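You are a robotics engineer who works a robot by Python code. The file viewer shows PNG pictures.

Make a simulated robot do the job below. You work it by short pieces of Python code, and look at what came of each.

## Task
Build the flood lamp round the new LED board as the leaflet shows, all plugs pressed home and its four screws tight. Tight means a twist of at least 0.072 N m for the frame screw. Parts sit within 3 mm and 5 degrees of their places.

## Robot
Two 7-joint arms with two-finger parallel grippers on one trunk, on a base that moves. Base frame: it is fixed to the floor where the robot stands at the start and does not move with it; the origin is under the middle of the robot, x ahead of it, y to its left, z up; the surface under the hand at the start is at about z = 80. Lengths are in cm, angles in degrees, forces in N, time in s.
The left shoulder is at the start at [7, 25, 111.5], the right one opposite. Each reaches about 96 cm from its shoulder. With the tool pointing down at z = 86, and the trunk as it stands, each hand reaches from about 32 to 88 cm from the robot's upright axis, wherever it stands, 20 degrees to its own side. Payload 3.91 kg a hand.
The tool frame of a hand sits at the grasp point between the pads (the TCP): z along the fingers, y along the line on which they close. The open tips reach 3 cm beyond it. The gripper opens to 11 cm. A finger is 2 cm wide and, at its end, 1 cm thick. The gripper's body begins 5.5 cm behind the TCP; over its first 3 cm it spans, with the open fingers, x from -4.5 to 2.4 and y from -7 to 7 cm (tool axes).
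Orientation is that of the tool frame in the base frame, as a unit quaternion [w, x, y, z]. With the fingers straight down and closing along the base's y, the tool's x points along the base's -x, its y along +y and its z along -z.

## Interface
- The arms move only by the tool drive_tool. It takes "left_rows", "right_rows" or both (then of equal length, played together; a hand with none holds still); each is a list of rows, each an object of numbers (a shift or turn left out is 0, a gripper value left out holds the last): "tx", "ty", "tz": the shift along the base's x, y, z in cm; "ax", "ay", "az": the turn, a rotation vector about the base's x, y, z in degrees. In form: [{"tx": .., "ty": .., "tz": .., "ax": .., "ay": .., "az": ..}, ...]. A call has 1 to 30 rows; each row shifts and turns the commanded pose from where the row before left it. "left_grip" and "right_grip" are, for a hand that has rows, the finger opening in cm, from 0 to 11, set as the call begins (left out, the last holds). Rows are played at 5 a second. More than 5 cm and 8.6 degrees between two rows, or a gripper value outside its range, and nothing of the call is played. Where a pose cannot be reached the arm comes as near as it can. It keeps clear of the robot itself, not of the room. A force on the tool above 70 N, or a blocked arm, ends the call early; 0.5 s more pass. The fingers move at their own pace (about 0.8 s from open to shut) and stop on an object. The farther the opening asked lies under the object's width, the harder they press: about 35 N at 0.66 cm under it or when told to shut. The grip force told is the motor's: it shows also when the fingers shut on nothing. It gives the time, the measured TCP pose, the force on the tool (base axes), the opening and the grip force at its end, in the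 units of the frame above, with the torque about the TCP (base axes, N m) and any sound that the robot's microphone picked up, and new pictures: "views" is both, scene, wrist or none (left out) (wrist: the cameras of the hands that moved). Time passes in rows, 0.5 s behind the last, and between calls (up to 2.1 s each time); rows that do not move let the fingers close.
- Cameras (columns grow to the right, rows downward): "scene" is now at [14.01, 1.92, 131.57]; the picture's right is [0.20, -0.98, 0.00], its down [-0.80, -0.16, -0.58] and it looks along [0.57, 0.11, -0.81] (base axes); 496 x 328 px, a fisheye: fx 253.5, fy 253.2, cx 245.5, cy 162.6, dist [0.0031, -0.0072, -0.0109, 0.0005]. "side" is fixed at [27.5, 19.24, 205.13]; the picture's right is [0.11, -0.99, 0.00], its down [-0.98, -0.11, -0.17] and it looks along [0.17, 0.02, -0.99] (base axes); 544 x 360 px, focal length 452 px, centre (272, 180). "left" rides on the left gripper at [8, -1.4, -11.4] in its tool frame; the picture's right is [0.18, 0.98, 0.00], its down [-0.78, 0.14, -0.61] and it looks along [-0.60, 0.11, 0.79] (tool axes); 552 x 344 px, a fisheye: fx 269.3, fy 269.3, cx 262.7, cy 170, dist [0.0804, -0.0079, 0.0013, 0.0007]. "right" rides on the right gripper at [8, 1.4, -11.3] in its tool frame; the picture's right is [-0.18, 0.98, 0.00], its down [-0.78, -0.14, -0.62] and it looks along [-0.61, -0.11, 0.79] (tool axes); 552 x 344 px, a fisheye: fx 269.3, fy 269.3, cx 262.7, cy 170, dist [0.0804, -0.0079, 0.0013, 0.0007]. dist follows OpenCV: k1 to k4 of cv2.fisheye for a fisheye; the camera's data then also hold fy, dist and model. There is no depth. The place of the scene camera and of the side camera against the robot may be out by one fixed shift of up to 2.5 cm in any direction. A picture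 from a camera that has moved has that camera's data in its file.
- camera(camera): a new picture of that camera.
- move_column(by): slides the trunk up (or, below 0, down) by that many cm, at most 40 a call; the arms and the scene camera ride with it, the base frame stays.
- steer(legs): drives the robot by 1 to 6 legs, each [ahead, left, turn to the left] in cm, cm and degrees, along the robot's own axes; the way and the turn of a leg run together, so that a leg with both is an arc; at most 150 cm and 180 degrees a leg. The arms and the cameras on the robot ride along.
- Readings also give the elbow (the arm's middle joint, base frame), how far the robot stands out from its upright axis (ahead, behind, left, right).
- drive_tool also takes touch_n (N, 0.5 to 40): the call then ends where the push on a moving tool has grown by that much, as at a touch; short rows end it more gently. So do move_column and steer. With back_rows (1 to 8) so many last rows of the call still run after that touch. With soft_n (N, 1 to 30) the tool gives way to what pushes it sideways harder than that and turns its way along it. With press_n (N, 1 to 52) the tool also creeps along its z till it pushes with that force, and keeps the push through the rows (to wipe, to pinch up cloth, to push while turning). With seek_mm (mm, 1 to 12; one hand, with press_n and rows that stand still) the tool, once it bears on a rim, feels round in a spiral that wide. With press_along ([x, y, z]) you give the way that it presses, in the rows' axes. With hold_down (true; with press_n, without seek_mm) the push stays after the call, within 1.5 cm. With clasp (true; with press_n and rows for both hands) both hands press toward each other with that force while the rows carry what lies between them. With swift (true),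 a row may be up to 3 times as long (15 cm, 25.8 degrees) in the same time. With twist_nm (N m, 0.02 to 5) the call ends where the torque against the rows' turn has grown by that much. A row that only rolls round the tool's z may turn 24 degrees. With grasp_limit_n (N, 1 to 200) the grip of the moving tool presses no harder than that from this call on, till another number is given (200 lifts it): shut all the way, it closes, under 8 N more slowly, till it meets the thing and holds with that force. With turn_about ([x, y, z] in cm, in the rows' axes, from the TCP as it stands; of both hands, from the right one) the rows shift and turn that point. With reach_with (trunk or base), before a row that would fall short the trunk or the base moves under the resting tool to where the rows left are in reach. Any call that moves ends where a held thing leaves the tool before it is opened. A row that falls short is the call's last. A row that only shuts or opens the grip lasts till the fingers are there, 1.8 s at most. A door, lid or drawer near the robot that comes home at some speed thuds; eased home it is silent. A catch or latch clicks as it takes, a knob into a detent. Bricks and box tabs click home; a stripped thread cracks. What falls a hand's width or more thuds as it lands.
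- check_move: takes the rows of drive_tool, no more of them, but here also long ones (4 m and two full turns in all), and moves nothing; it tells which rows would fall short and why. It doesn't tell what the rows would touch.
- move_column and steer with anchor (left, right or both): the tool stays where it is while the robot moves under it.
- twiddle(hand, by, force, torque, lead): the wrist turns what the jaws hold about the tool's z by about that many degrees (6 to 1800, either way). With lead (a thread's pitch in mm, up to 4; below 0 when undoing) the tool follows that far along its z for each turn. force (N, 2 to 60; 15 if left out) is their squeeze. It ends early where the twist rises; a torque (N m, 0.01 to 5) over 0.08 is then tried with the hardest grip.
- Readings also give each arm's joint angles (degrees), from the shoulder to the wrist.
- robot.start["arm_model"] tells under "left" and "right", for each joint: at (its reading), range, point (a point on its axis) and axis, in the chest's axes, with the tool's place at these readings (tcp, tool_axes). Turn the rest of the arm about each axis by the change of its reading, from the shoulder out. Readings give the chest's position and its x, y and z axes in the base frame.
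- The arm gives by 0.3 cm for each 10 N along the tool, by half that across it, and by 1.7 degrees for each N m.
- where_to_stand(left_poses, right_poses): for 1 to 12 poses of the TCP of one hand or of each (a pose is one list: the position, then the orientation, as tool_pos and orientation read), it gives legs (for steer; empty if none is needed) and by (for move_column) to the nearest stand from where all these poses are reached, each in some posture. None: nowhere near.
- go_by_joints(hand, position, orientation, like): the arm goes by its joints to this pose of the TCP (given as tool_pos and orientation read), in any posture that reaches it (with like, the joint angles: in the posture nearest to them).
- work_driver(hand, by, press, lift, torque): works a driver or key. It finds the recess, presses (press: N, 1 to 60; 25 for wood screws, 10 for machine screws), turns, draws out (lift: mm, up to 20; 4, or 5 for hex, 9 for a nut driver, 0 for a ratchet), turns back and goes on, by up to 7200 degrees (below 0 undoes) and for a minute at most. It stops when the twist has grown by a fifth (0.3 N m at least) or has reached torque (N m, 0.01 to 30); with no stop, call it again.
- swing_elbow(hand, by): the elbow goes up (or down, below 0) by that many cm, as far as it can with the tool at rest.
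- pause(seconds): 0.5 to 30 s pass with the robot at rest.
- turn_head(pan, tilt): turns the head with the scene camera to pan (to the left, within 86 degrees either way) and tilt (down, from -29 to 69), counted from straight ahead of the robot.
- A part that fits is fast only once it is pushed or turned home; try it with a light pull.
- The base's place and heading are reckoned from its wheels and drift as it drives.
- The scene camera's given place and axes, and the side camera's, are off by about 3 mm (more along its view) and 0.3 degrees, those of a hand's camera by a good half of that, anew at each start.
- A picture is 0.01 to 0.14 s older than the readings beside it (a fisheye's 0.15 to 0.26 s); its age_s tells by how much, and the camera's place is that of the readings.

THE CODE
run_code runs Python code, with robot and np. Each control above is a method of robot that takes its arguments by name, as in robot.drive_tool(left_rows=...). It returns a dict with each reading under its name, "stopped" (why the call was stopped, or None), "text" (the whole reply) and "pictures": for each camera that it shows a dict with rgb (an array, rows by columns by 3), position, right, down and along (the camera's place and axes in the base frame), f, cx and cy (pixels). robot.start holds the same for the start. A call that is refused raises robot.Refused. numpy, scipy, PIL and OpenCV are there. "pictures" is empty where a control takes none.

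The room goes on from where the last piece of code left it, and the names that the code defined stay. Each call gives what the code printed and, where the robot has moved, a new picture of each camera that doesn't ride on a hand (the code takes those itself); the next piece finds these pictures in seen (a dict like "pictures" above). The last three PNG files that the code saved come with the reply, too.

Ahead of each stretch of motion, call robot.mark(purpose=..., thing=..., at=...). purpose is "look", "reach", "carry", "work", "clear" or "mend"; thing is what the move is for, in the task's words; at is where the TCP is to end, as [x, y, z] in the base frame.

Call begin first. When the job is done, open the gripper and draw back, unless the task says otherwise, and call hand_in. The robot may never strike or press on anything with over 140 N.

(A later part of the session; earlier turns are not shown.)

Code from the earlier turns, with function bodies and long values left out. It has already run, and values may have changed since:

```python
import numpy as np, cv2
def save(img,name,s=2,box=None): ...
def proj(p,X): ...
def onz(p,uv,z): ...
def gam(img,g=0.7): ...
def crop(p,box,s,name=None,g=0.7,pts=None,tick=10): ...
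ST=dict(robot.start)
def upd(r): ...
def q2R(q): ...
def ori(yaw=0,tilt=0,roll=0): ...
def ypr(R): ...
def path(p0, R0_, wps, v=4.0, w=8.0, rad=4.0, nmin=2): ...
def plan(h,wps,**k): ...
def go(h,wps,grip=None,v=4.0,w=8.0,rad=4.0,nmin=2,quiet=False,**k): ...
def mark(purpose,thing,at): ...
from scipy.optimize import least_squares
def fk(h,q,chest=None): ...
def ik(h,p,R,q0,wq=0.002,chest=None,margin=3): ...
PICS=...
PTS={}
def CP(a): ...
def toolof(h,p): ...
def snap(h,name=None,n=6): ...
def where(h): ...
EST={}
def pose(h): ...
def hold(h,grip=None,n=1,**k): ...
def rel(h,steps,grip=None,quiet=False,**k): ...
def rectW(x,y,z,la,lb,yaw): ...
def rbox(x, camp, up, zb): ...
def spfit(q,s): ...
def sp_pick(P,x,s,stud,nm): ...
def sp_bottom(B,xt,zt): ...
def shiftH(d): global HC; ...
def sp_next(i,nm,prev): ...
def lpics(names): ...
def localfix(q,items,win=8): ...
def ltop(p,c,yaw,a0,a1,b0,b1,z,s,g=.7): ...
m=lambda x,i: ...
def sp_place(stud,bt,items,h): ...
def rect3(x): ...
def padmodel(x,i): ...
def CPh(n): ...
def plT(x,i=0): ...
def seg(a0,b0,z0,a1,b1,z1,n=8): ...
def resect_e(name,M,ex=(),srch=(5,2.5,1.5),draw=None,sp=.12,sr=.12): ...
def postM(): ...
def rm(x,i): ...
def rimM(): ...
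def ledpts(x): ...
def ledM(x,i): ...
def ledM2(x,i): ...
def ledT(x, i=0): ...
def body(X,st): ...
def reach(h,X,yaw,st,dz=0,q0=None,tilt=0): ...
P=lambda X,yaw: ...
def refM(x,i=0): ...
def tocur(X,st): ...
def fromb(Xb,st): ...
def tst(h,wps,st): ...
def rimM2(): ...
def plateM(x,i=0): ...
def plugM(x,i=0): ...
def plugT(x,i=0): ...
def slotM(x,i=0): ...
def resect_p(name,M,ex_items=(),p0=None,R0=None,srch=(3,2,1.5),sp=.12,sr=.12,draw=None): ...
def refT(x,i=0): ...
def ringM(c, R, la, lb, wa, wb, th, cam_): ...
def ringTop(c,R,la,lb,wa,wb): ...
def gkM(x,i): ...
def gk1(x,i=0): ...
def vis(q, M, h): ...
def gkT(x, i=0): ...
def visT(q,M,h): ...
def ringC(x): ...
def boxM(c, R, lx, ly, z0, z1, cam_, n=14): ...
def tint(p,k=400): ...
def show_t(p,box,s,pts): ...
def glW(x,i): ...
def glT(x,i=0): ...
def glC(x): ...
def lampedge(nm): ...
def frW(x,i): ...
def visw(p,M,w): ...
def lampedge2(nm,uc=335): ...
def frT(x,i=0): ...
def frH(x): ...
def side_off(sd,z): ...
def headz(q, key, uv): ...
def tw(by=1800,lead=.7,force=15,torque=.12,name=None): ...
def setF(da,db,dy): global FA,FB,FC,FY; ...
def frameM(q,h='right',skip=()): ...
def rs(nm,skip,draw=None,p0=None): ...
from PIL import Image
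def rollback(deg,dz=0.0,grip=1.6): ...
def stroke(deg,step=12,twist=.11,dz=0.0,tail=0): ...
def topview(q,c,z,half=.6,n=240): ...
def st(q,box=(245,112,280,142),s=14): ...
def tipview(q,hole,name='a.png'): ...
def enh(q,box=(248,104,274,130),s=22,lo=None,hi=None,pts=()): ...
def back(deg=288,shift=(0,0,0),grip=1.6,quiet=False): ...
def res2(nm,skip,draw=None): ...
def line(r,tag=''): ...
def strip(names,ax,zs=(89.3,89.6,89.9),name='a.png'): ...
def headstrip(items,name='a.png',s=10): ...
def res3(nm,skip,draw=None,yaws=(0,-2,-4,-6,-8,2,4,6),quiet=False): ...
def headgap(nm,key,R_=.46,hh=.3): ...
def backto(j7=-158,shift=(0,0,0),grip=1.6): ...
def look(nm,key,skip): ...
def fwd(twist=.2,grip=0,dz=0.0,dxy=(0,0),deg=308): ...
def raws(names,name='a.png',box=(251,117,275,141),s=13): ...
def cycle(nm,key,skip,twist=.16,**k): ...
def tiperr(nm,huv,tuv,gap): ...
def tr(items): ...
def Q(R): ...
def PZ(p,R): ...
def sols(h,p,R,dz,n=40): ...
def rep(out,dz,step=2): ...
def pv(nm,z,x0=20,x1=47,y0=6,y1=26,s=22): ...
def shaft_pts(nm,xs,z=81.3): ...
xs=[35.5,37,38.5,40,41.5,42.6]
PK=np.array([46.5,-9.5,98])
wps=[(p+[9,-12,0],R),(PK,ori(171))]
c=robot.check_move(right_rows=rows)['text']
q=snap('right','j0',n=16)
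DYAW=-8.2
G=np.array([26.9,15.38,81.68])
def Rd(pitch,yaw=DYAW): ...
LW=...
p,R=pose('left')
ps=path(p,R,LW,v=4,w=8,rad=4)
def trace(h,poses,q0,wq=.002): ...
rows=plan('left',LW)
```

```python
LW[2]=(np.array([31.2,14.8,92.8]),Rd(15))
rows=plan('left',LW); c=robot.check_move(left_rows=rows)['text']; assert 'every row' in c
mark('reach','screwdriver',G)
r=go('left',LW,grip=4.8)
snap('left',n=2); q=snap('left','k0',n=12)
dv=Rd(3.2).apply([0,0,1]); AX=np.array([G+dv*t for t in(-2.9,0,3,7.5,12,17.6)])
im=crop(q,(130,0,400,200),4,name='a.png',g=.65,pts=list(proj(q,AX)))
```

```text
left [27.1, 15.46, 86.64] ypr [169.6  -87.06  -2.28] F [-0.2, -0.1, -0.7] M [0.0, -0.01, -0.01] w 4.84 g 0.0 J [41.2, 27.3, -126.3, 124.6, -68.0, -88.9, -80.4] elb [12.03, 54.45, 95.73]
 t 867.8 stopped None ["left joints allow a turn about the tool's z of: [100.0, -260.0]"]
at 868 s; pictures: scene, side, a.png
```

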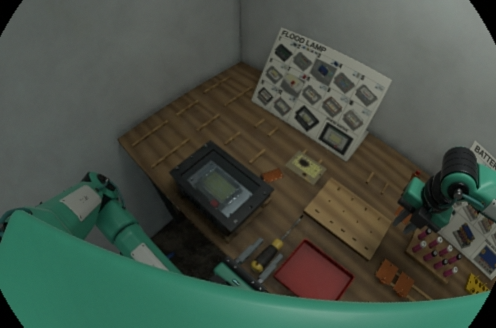

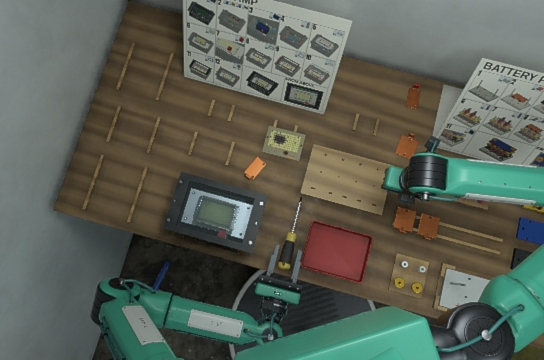

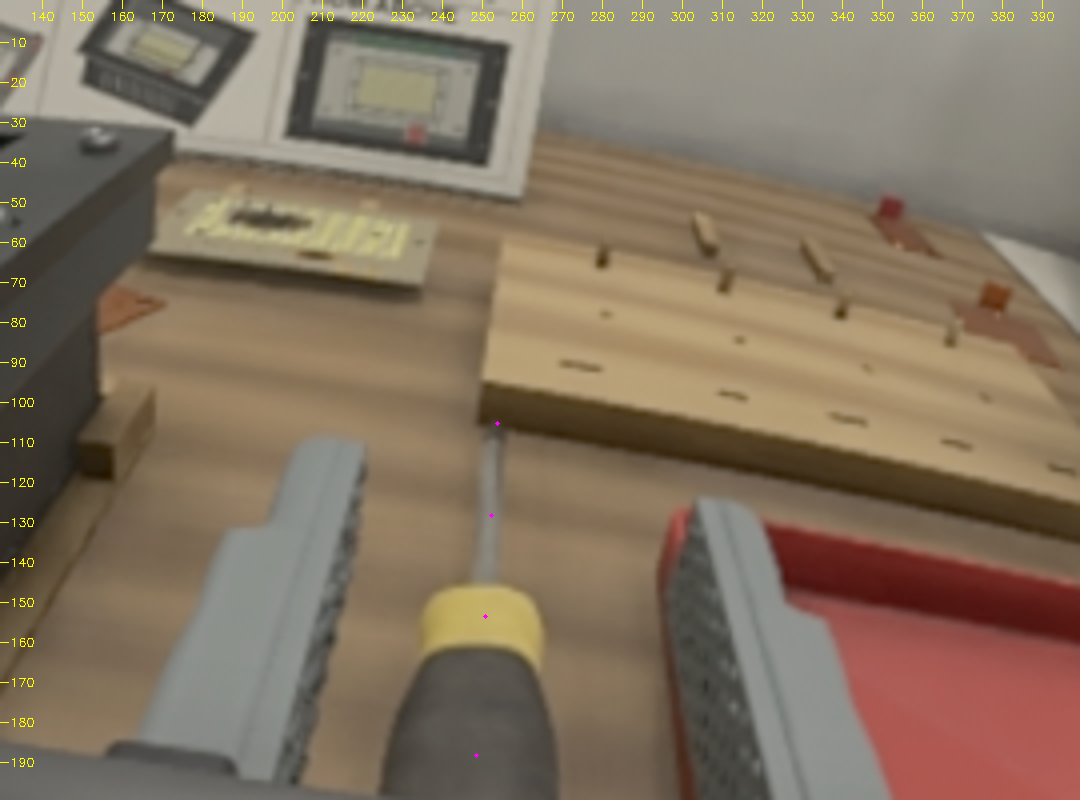

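```python
G2=G+[0,.06,0]
r=go('left',[(G2,Rd(3.2))],grip=4.2,v=.9,touch_n=6)
snap('left',n=2); q=snap('left','k1',n=12); q['tool']=toolof('left',PICS['k1'][0])
p,R=q['tool']
crop(q,(180,10,350,200),5,name='a.png',g=.65,pts=list(proj(q,np.array([p+R.apply([0,0,t]) for t in(0,3,7.5,12,17.6)]))))
where('left')
```

```text
left [26.85, 15.38, 81.91] ypr [168.41 -86.89  -3.4 ] F [-0.4, 0.5, 0.1] M [0.01, -0.02, 0.02] w 4.22 g 0.1 J [37.4, 27.2, -125.7, 116.9, -70.9, -86.5, -75.3] elb [10.51, 53.34, 94.22]
 t 870.4 stopped None ["left joints allow a turn about the tool's z of: [100.0, -250.0]"]
left true [26.75 15.45 81.92] H [ -6.74 -20.77  81.92] ypr [169.86 -86.86  -1.95]
at 870 s; pictures: scene, side, a.png
```

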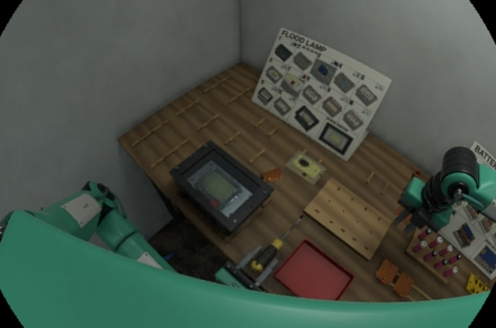

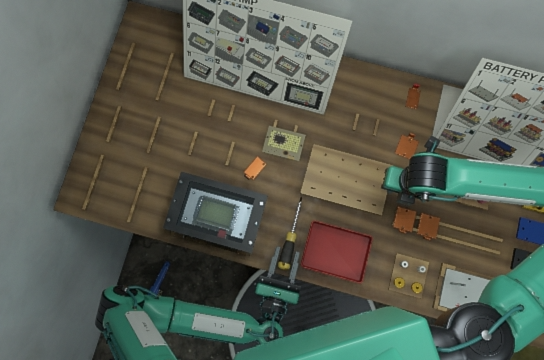

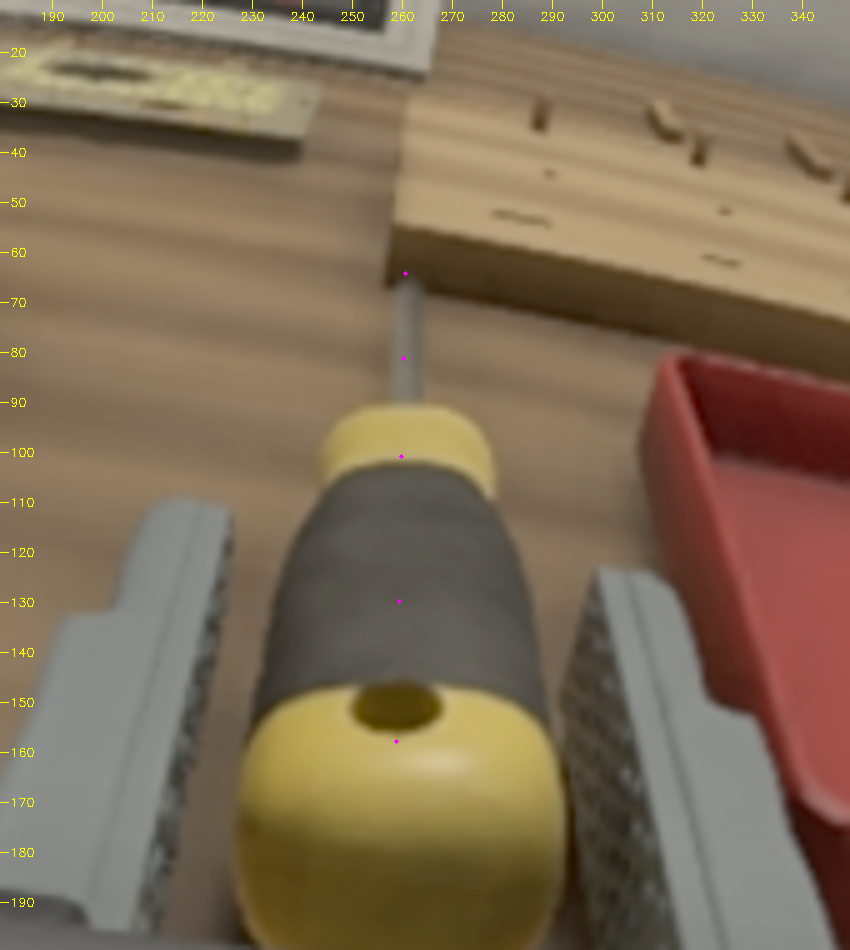

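```python
r=rel('left',[(0.1,-.03,-.2)],quiet=False)
r=hold('left',0,n=3)
GRASP=pose('left'); GRAW=(np.array(ST['left_tool_pos']),q2R(ST['left_orientation']))
snap('left',n=2); q=snap('left','k2',n=12); q['tool']=toolof('left',PICS['k2'][0]); p,R=q['tool']
crop(q,(215,45,305,160),8,name='a.png',g=.65,pts=list(proj(q,np.array([p+R.apply([0,0,t]) for t in(0,3,7.5,12,17.6)]))))
```

```text
left [26.85, 15.42, 81.62] ypr [169.85 -86.9   -1.87] F [-0.6, 0.1, 0.0] M [-0.01, -0.02, -0.03] w 4.22 g 0.2 J [37.3, 27.0, -125.6, 116.4, -70.9, -86.3, -75.0] elb [10.64, 53.32, 94.57]
 t 871.2 stopped None ["left joints allow a turn about the tool's z of: [100.0, -250.0]"]
left [26.8, 15.41, 81.65] ypr [168.41 -86.89  -3.4 ] F [-1.4, -1.6, 2.7] M [0.03, -0.1, 0.0] w 3.32 g 34.6 J [37.3, 27.1, -125.6, 116.4, -70.9, -86.2, -75.0] elb [10.64, 53.32, 94.57]
 t 872.2 stopped None ["left joints allow a turn about the tool's z of: [100.0, -250.0]"]
at 872 s; pictures: scene, side, a.png
```

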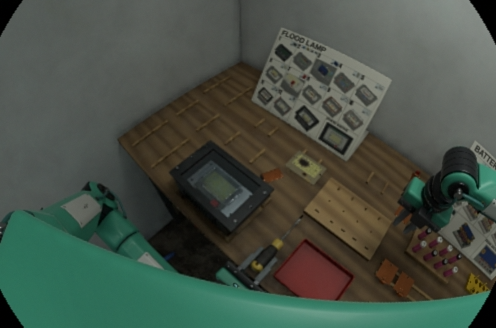

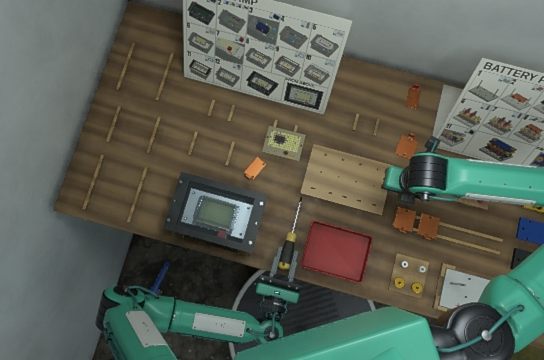

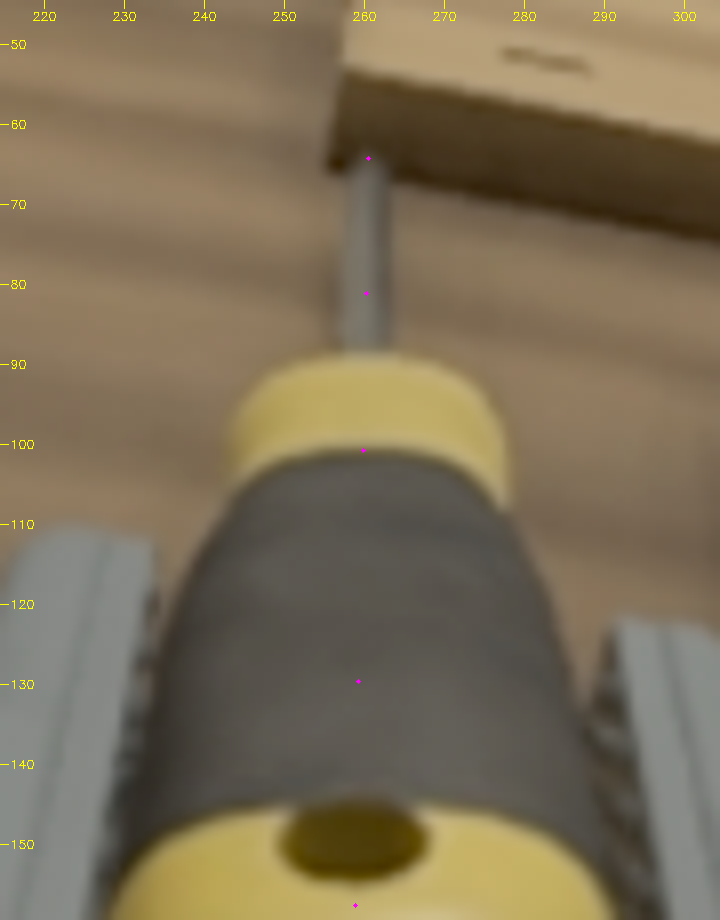

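```python
LT=17.85; RV=ori(-135)
EST.pop('left',None)
T1_=np.r_[PTS['fRF'][:2],108.3]
LW2=[(G+[0,0,5.5],Rd(3)),(np.array([31.2,14.8,93.5]),Rd(15)),(np.array([38,16,102.]),Rd(40)),(np.array([41,20.5,109.]),ori(195,-18)),(T1_+[0,0,1.2],RV),(T1_,RV)]
p,R=pose('left'); ps=path(p,R,LW2,v=3.5,w=7.5,rad=3); print(len(ps))
rep(trace('left',ps,ST['left_joint angles']),0)
rows=plan('left',LW2,v=3.5,w=7.5,rad=3); c=robot.check_move(left_rows=rows)['text']; print(c)
for k in('fRN','fLN','fLF'):
    print(k,robot.check_move(left_rows=rows+[dict(tx=float(PTS[k][0]-T1_[0]),ty=float(PTS[k][1]-T1_[1])),dict(tz=-1.4),dict(az=-70),dict(az=140)])['text'])
```

```text
19
[  38.   28. -125.  119.  -70.  -86.  -77.] e0.00 tcp [27. 15. 83.] elb [11. 54. 95.] wr [ 8. 18. 84.] wr/chest [ 12.  10. -39.] tip [44. 13. 82.]
[  43.   28. -121.  131.  -59.  -87.  -86.] e0.00 tcp [29. 15. 90.] elb [13. 55. 97.] wr [10. 18. 92.] wr/chest [ 14.   9. -31.] tip [46. 13. 87.]
[  50.   26. -111.  140.  -31.  -89.  -96.] e0.00 tcp [33. 15. 95.] elb [ 17.  55. 100.] wr [ 15.  18. 102.] wr/chest [ 18.   7. -22.] tip [49. 13. 89.]
[  72.   20. -105.  141.    8.  -92.  -89.] e0.53 tcp [ 37.  16. 100.] elb [ 26.  55. 112.] wr [ 22.  18. 111.] wr/chest [ 24.   5. -13.] tip [51. 14. 90.]
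[ 77.  21. -92. 139.  34. -94. -91.] e0.00 tcp [ 39.  17. 104.] elb [ 27.  55. 115.] wr [ 26.  18. 118.] wr/chest [28.  3. -6.] tip [51. 16. 90.]
[ 79.  20. -83. 133.  54. -99. -89.] e0.00 tcp [ 40.  19. 106.] elb [ 28.  55. 117.] wr [ 30.  18. 123.] wr/chest [32.  2. -1.] tip [49. 19. 91.]
[  81.   19.  -77.  126.   70. -105.  -87.] e0.00 tcp [ 41.  20. 108.] elb [ 28.  54. 118.] wr [ 35.  19. 127.] wr/chest [37.  0.  3.] tip [46. 22. 91.]
[  80.   20.  -74.  122.   78. -107.  -78.] e0.00 tcp [ 41.  22. 109.] elb [ 28.  55. 118.] wr [ 37.  20. 128.] wr/chest [40.  1.  4.] tip [44. 23. 92.]
[  78.   21.  -71.  119.   84. -109.  -68.] e0.00 tcp [ 40.  23. 109.] elb [ 27.  55. 117.] wr [ 40.  22. 128.] wr/chest [42.  2.  5.] tip [41. 23. 91.]
[  77.   22.  -71.  118.   85. -108.  -65.] e0.00 tcp [ 40.  23. 108.] elb [ 26.  56. 116.] wr [ 40.  23. 127.] wr/chest [43.  2.  4.] tip [40. 23. 90.]
[  77.   22.  -71.  118.   85. -108.  -65.] e0.00 tcp [ 40.  23. 108.] elb [ 26.  56. 116.] wr [ 40.  23. 127.] wr/chest [43.  2.  4.] tip [40. 23. 90.]
every row is in reach
fRN every row is in reach
fLN every row is in reach
fLF every row is in reach
at 872 s; pictures: scene, side
```

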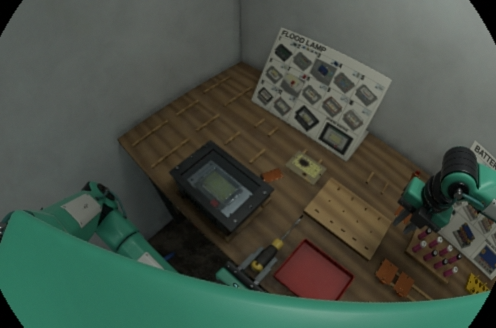

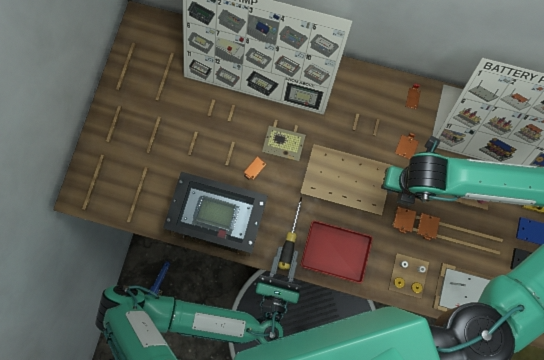

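```python
LW2=[(G+[0,0,5.5],Rd(3)),(np.array([32,14.5,93.5]),Rd(15)),(np.array([39.5,15.5,102.5]),Rd(40)),(np.array([41.5,20.5,110.]),ori(195,-18)),(T1_+[0,0,2.0],RV),(T1_,RV)]
rows=plan('left',LW2,v=3.5,w=7.5,rad=3); c=robot.check_move(left_rows=rows)['text']; assert 'every row' in c
mark('carry','screwdriver to the first frame screw',T1_)
r=go('left',LW2,v=3.5,w=7.5,rad=3)
snap('left',n=2); q=snap('left','k3',n=16); q['tool']=toolof('left',PICS['k3'][0]); p,R=q['tool']; print(p,ypr(R))
tipw=p+R.apply([0,0,LT]); hd=np.r_[PTS['fRF'][:2],89.3]; print(tipw,proj(q,tipw),proj(q,hd))
crop(q,(235,38,290,95),14,name='a.png',g=.55,pts=[proj(q,tipw),proj(q,hd)])
snap('right',n=2); qr=snap('right','j1',n=16); uv=proj(qr,hd); print(uv)
crop(qr,(int(uv[0])-45,int(uv[1])-30,int(uv[0])+30,int(uv[1])+35),11,name='b.png',g=.55,pts=[proj(qr,tipw),uv])
save(gam(q['rgb'],.7),'c.png',s=2)
```

```text
left [40.36, 23.21, 108.16] ypr [-1.3487e+02 -2.0000e-02  2.6000e-01] F [-0.5, -0.2, -0.4] M [-0.02, -0.01, 0.02] w 3.32 g 35.3 J [86.7, 23.8, -80.0, 118.4, 91.1, -98.7, -63.4] elb [26.28, 57.58, 121.5]
 t 876.7 stopped None ["left joints allow a turn about the tool's z of: [100.0, -230.0]"]
[ 40.24578356  23.32763578 108.33743524] [-1.3497e+02  3.0000e-02  3.1000e-01]
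[40.30612528 23.25205189 90.48769726] [260.58703812  63.66811748] [259.96497876  60.18319515]
[ 56.06052812 219.29249297]
at 877 s; pictures: scene, side, a.png, b.png, c.png
```

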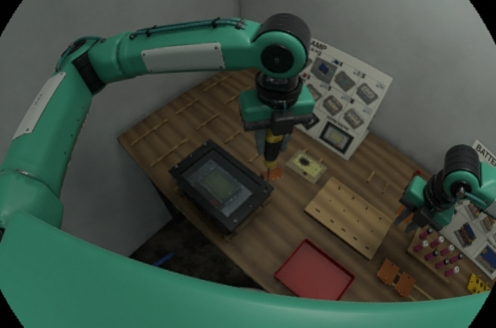

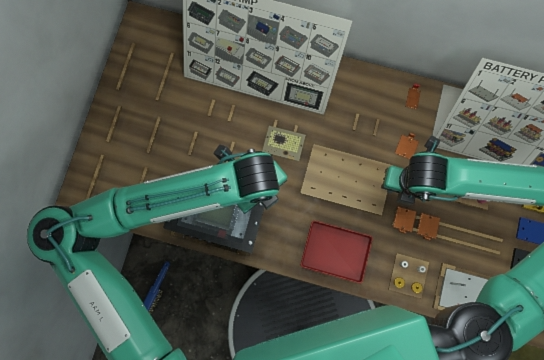

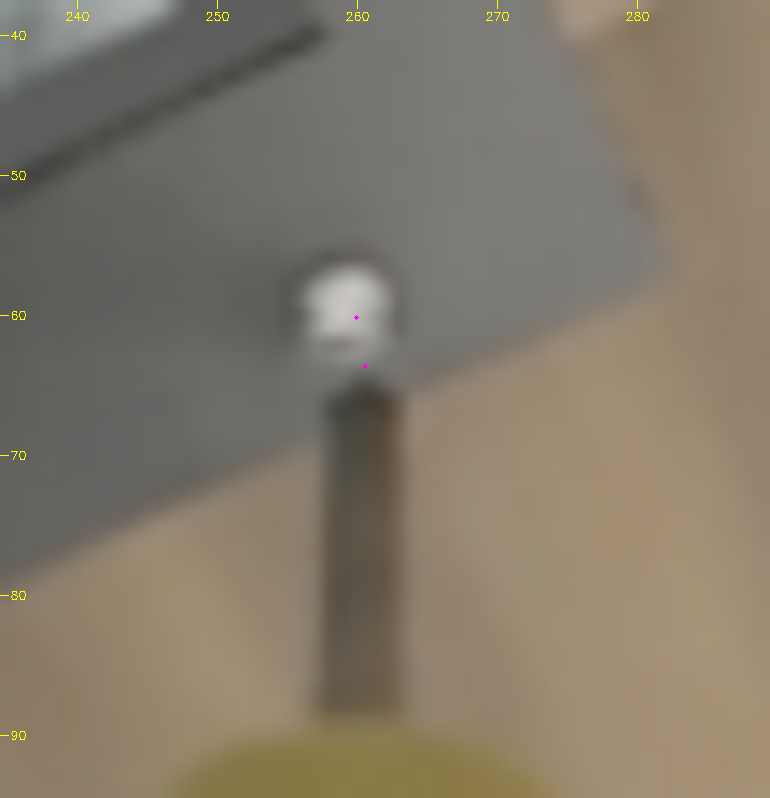

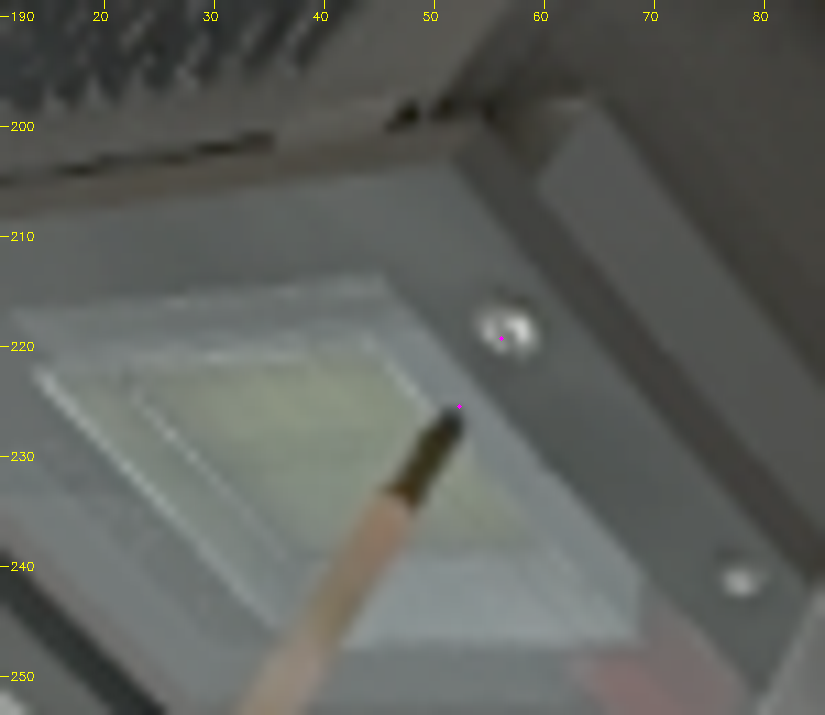

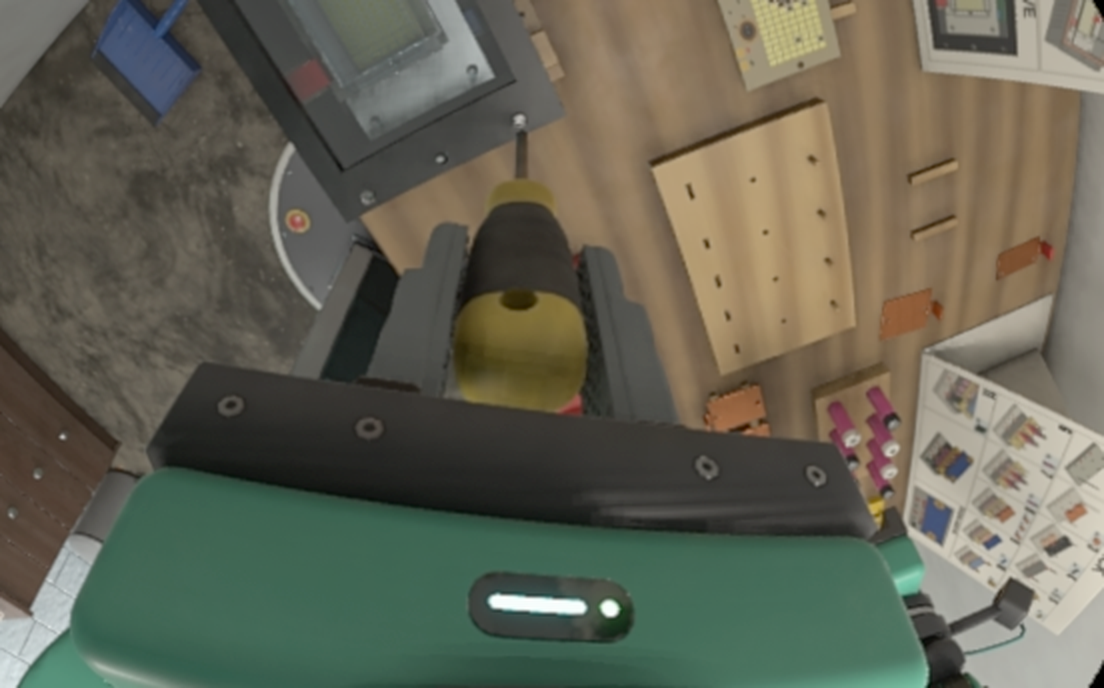

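```python
def tipsolve(ql,qr,hl,hr,tu,tr_,key):
    hd=onz(ql,np.array(hl,float),89.3); dr=np.array(hr)-proj(qr,hd)
    def f(X): return np.r_[(proj(ql,X)[0]-tu),proj(qr,X)+dr-tr_]
    X=least_squares(f,hd+[0,0,1]).x; p,R=ql['tool']
    print('head',hd.round(2),'dr',dr.round(1),'tip',X.round(2),'in tool',R.inv().apply(X-p).round(2),'left px',proj(ql,X).round(1),'head-tip',(hd-X).round(2)); return hd,X
hd,X=tipsolve(q,qr,(259.3,59.8),(56.5,218.7),260.5,(52.4,225.5),'fRF')
Image.fromarray(np.hstack([crop(CP(n),(250,52,272,78),22,g=.5) for n in('k1','k2','k3')])).save('a.png')
crop(qr,(42,210,64,238),28,name='b.png',g=.6,tick=2)
```

```text
head [40.26 23.44 89.3 ] dr [ 0.6 -0.9] tip [40.29 23.24 90.64] in tool [-0.02 -0.   17.69] left px [260.5  64.2] head-tip [-0.03  0.19 -1.34]
at 877 s; pictures: a.png, b.png
```

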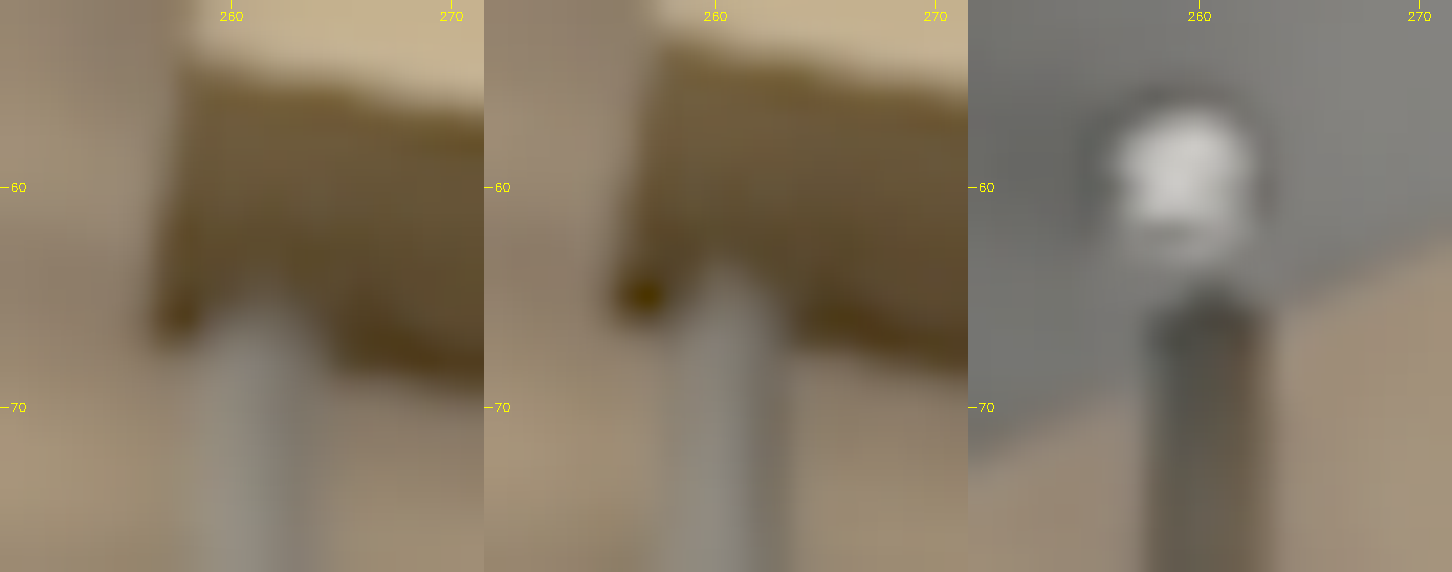

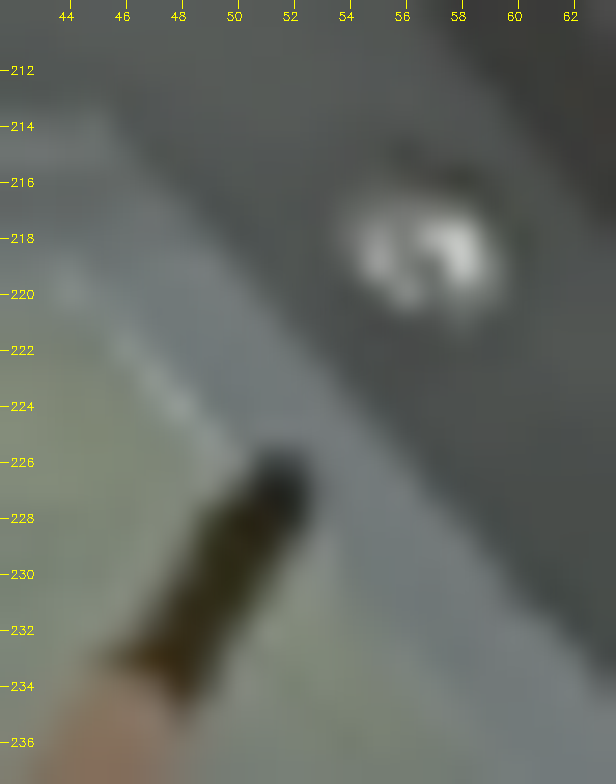

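```python
TIPL=np.array([-.02,0,17.7])
e=hd-X
r=rel('left',[(e[0]*.6,e[1]*.6,-.45),(e[0]*.4,e[1]*.4,-.3),(0,0,0)])
def lookd(nm,key,nmr=None):
    snap('left',n=2); q=snap('left',nm,n=16); q['tool']=toolof('left',PICS[nm][0]); p,R=q['tool']
    tipw=p+R.apply(TIPL); hd=np.r_[PTS[key][:2],89.3]; print('tip',tipw.round(2),'head px',proj(q,hd).round(1),ypr(R))
    a=crop(q,(246,48,276,78),22,g=.5,pts=[proj(q,tipw),proj(q,np.r_[tipw[:2],89.3])],tick=2)
    snap('right',n=2); qr=snap('right',nm+'r',n=16); uv=proj(qr,hd).astype(int)
    b=crop(qr,(uv[0]-15,uv[1]-12,uv[0]+15,uv[1]+18),22,g=.6,tick=2)
    Image.fromarray(np.hstack([a,b])).save('a.png'); return q,qr
q,qr=lookd('k4','fRF')
```

```text
left [40.5, 23.43, 107.49] ypr [-1.3482e+02 -2.0000e-02  2.6000e-01] F [0.1, 0.5, -0.2] M [0.0, 0.01, 0.01] w 3.32 g 35.0 J [85.9, 24.1, -80.5, 118.4, 90.2, -98.4, -63.7] elb [26.29, 57.31, 121.09]
 t 877.6 stopped None ["left joints allow a turn about the tool's z of: [100.0, -230.0]"]
tip [40.37 23.43 89.73] head px [260.4  64. ] [-1.3475e+02  7.0000e-02  2.6000e-01]
at 878 s; pictures: scene, side, a.png
```

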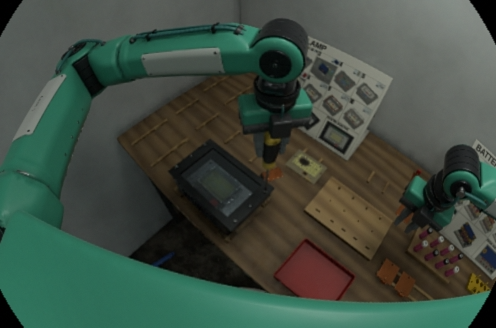

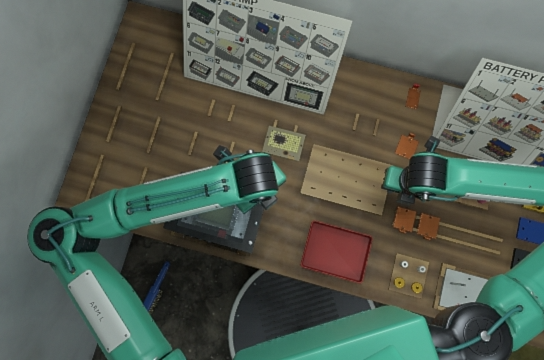

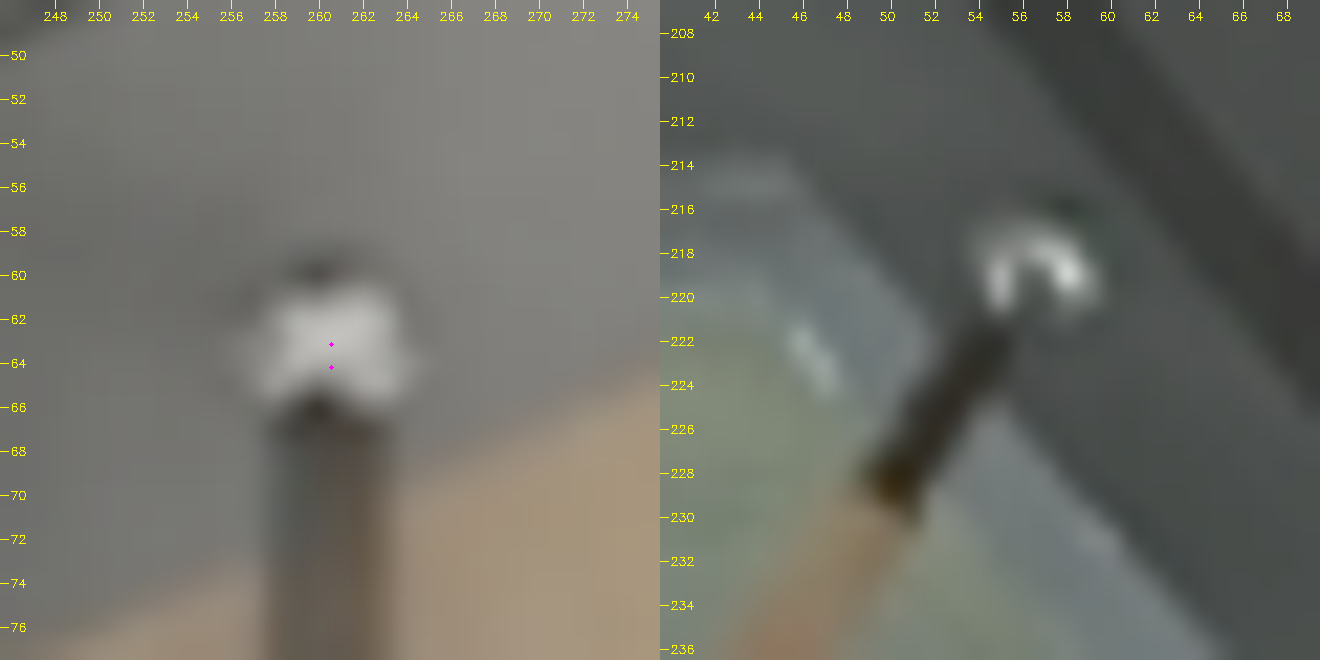

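```python
def wd(by=360,press=10,lift=4,torque=.13):
    t0=ST['clock']; r=upd(robot.work_driver(hand='left',by=by,press=press,lift=lift,torque=torque))
    skip=('right','trunk','robot x','stands','chest','head','left_orientation')
    print(' | '.join(l for l in r['text'].split('\n') if not l.startswith(skip)),'| stopped:',r['stopped'],ypr(q2R(r['left_orientation'])),'dt',round(r['clock']-t0,1))
    return r
mark('work','first frame screw, with the screwdriver',np.array(ST['left_tool_pos'])+[0,0,-.6])
r=wd()
q,qr=lookd('k5','fRF')
```

```text
clock: 906.3 | left_tool_pos: [40.23, 23.3, 106.77] | left_wrist_force: [-0.4, -0.2, 0.1] | left_moment: [0.01, -0.04, 0.01] | left_grip_width: 3.32 | left_grasp_force: 34.9 | left_joint angles: [84.5, 23.3, -80.2, 118.7, 88.7, -99.8, 25.8] | left_elbow: [26.38, 56.94, 120.27] | turned: 28.0 | stopped: the twist has grown | stopped: the twist has grown [-46.05  -0.48   0.54] dt 28.7
tip [40.28 23.37 89.19] head px [260.5  64.6] [-46.03  -0.4    0.63]
at 906 s; pictures: scene, side, a.png
```

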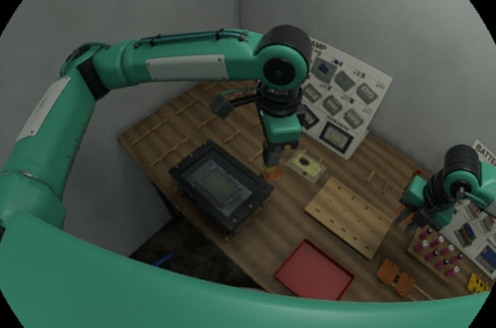

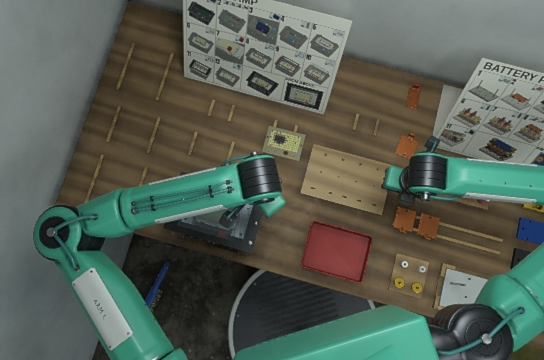

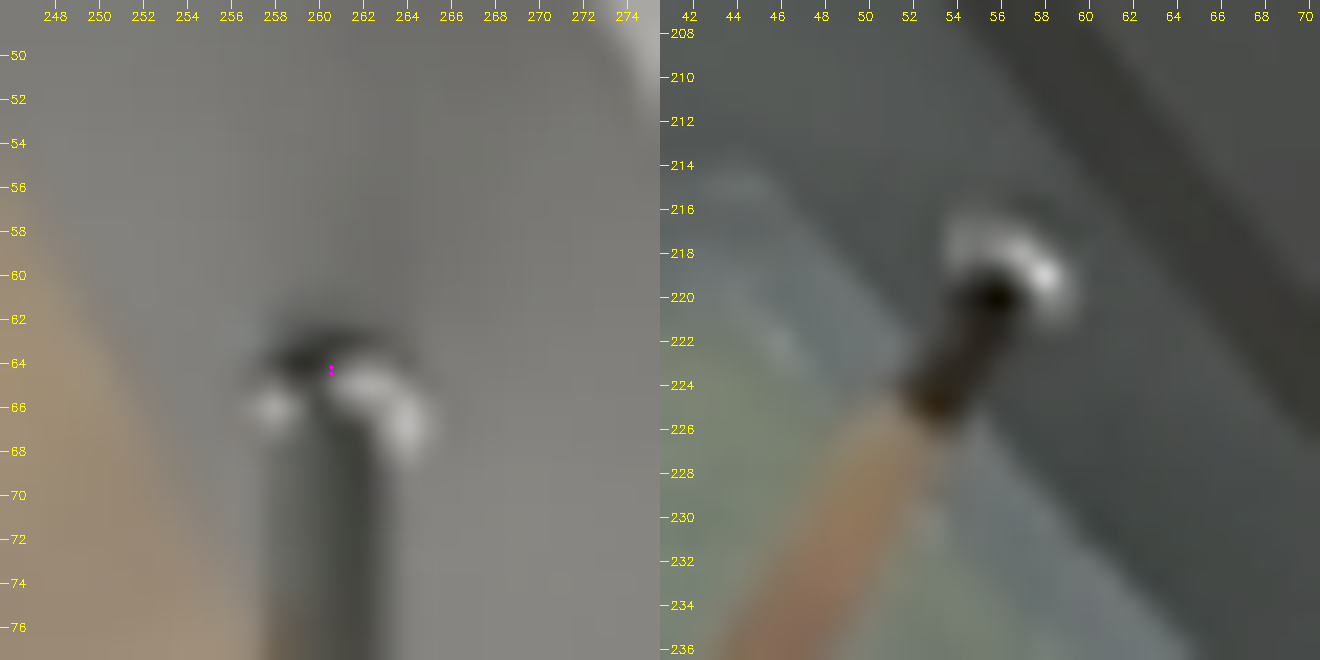

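```python
TIPL=np.array([-.12,0,17.7])
def hover(key,yaw=None,gap=.75,up=1.6,off=(0,0)):
    EST.pop('left',None); p,R=pose('left'); Rn=ori(ypr(R)[0] if yaw is None else yaw)
    tgt=np.r_[PTS[key][:2]+off,89.3+gap]-Rn.apply(TIPL)
    top=tgt[2]+up
    wps=[(np.r_[p[:2],top],R),(np.r_[tgt[:2],top],Rn),(tgt,Rn)]
    rows=plan('left',wps,v=3,rad=1.2); c=robot.check_move(left_rows=rows)['text']; assert 'every row' in c,c
    mark('carry','screwdriver to the next frame screw',tgt)
    return go('left',wps,v=3,rad=1.2)
r=hover('fRN',off=(0,.03))
q,qr=lookd('k6','fRN')
```

```text
left [29.93, 25.26, 107.56] ypr [-46.05  -0.12  -0.3 ] F [-0.2, -0.8, -1.0] M [0.0, 0.01, -0.05] w 3.32 g 34.9 J [87.7, 32.1, -80.9, 136.4, 94.4, -96.7, 35.4] elb [22.03, 61.15, 121.96]
 t 908.1 stopped None ["left joints allow a turn about the tool's z of: [200.0, -140.0]"]
tip [29.88 25.1  89.8 ] head px [259.7  65.7] [-46.01   0.05  -0.29]
at 908 s; pictures: scene, side, a.png
```

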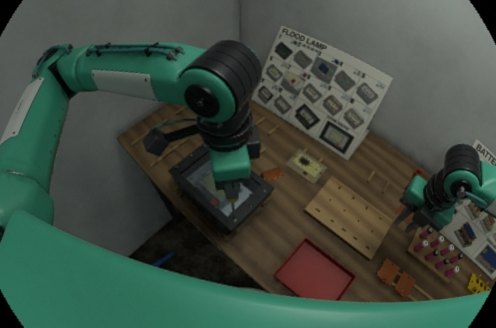

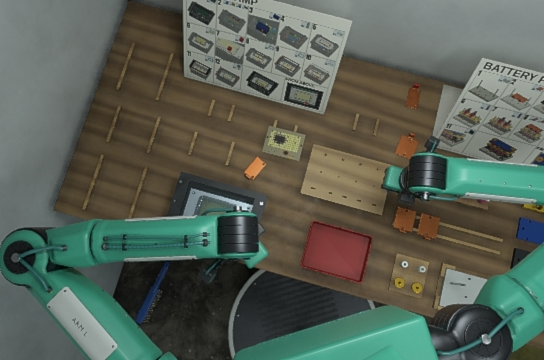

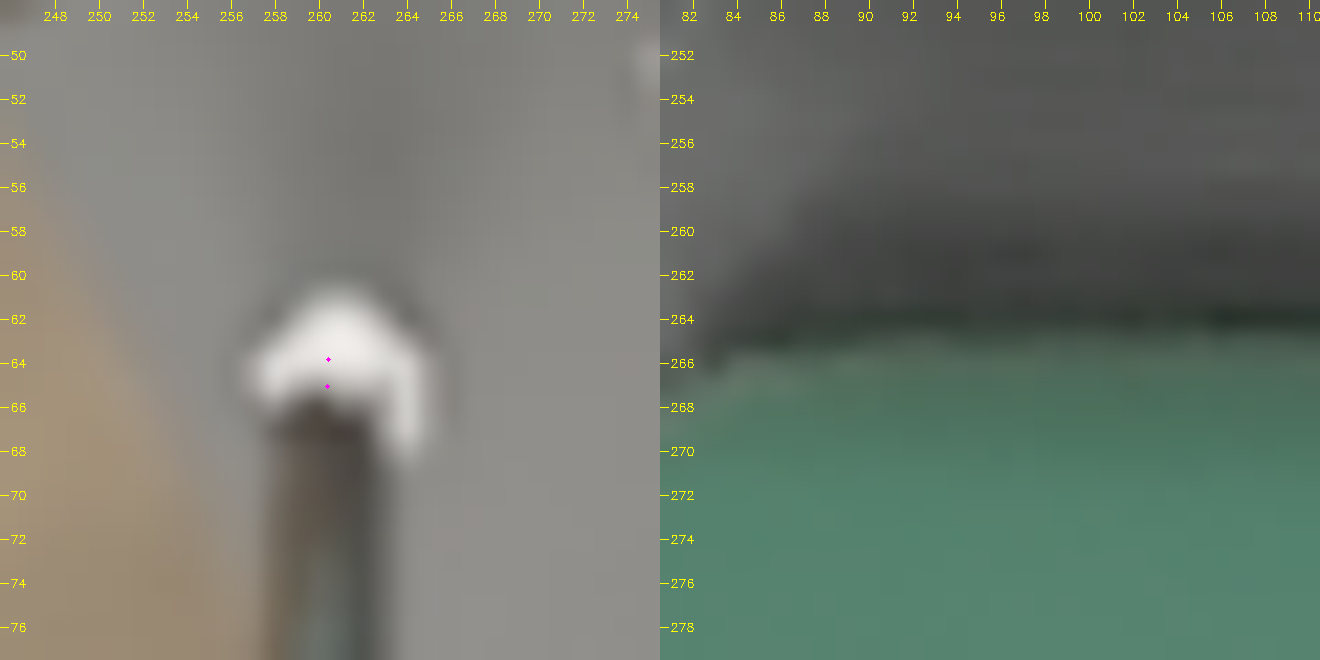

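```python
mark('work','near right frame screw, with the screwdriver',np.array(ST['left_tool_pos'])+[0,0,-.7])
r=wd(by=720)
q,qr=lookd('k7','fRN')
```

```text
clock: 927.2 | left_tool_pos: [30.03, 25.17, 106.73] | left_wrist_force: [-0.7, -0.1, -0.9] | left_moment: [-0.01, -0.01, 0.01] | left_grip_width: 3.32 | left_grasp_force: 35.3 | left_joint angles: [85.2, 32.2, -80.0, 136.5, 92.3, -97.5, -30.5] | left_elbow: [22.17, 61.31, 120.48] | turned: 51.0 | stopped: the twist has grown | stopped: the twist has grown [-111.6     0.42    0.41] dt 19.1
tip [30.04 24.88 89.16] head px [260.1  65.3] [-111.64    0.45    0.43]
at 927 s; pictures: scene, side, a.png
```

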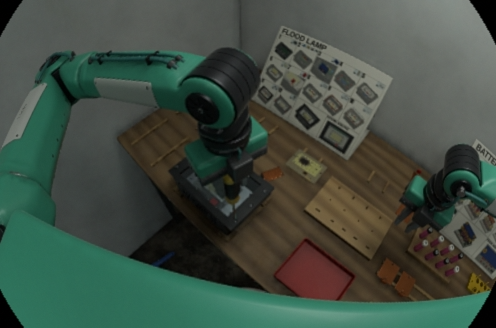

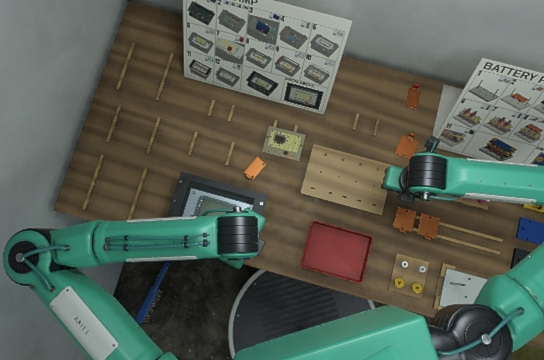

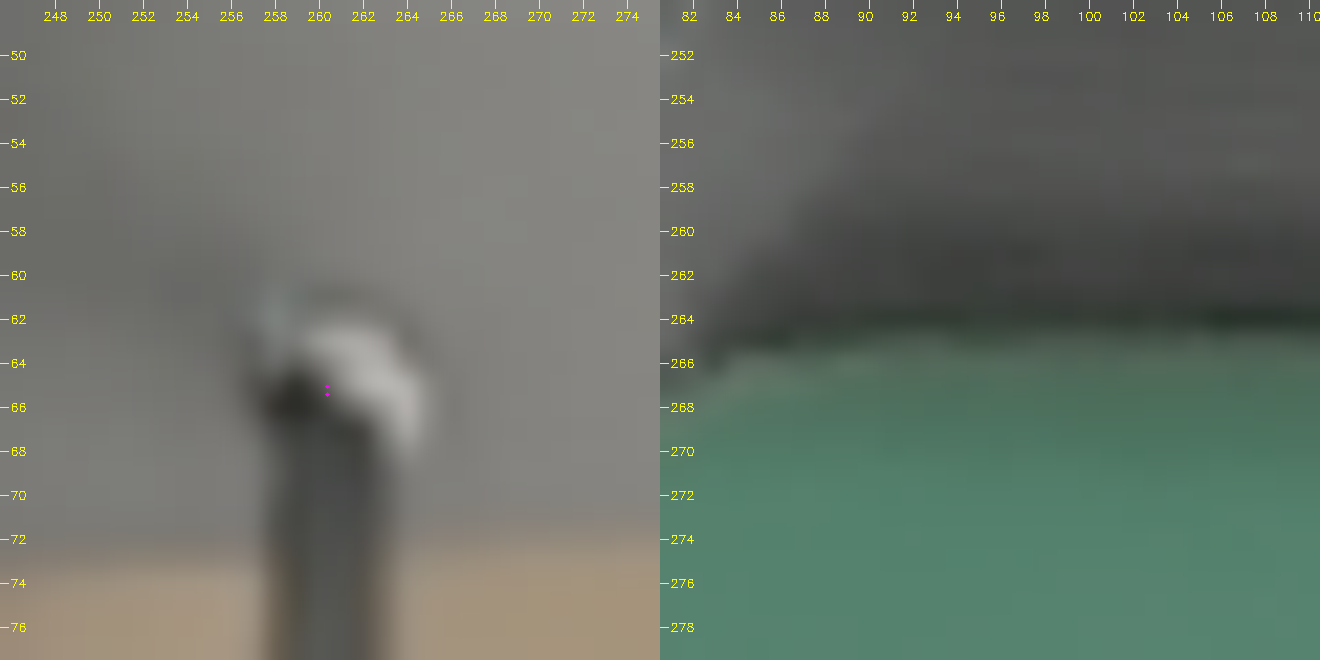

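```python
r=hover('fLN',yaw=-60,off=(0,.03))
q,qr=lookd('k8','fLN')
```

```text
left [33.16, 46.52, 107.69] ypr [-60.16  -0.45  -0.13] F [-0.2, 0.3, -1.1] M [0.01, 0.02, 0.02] w 3.32 g 35.2 J [82.4, 60.4, -77.0, 124.9, 90.4, -97.6, -19.0] elb [3.91, 69.15, 122.17]
 t 930.3 stopped None ["left joints allow a turn about the tool's z of: [150.0, -190.0]"]
tip [33.17 46.54 90.06] head px [260.4  64.5] [-6.019e+01 -1.900e-01 -4.000e-02]
at 930 s; pictures: scene, side, a.png
```

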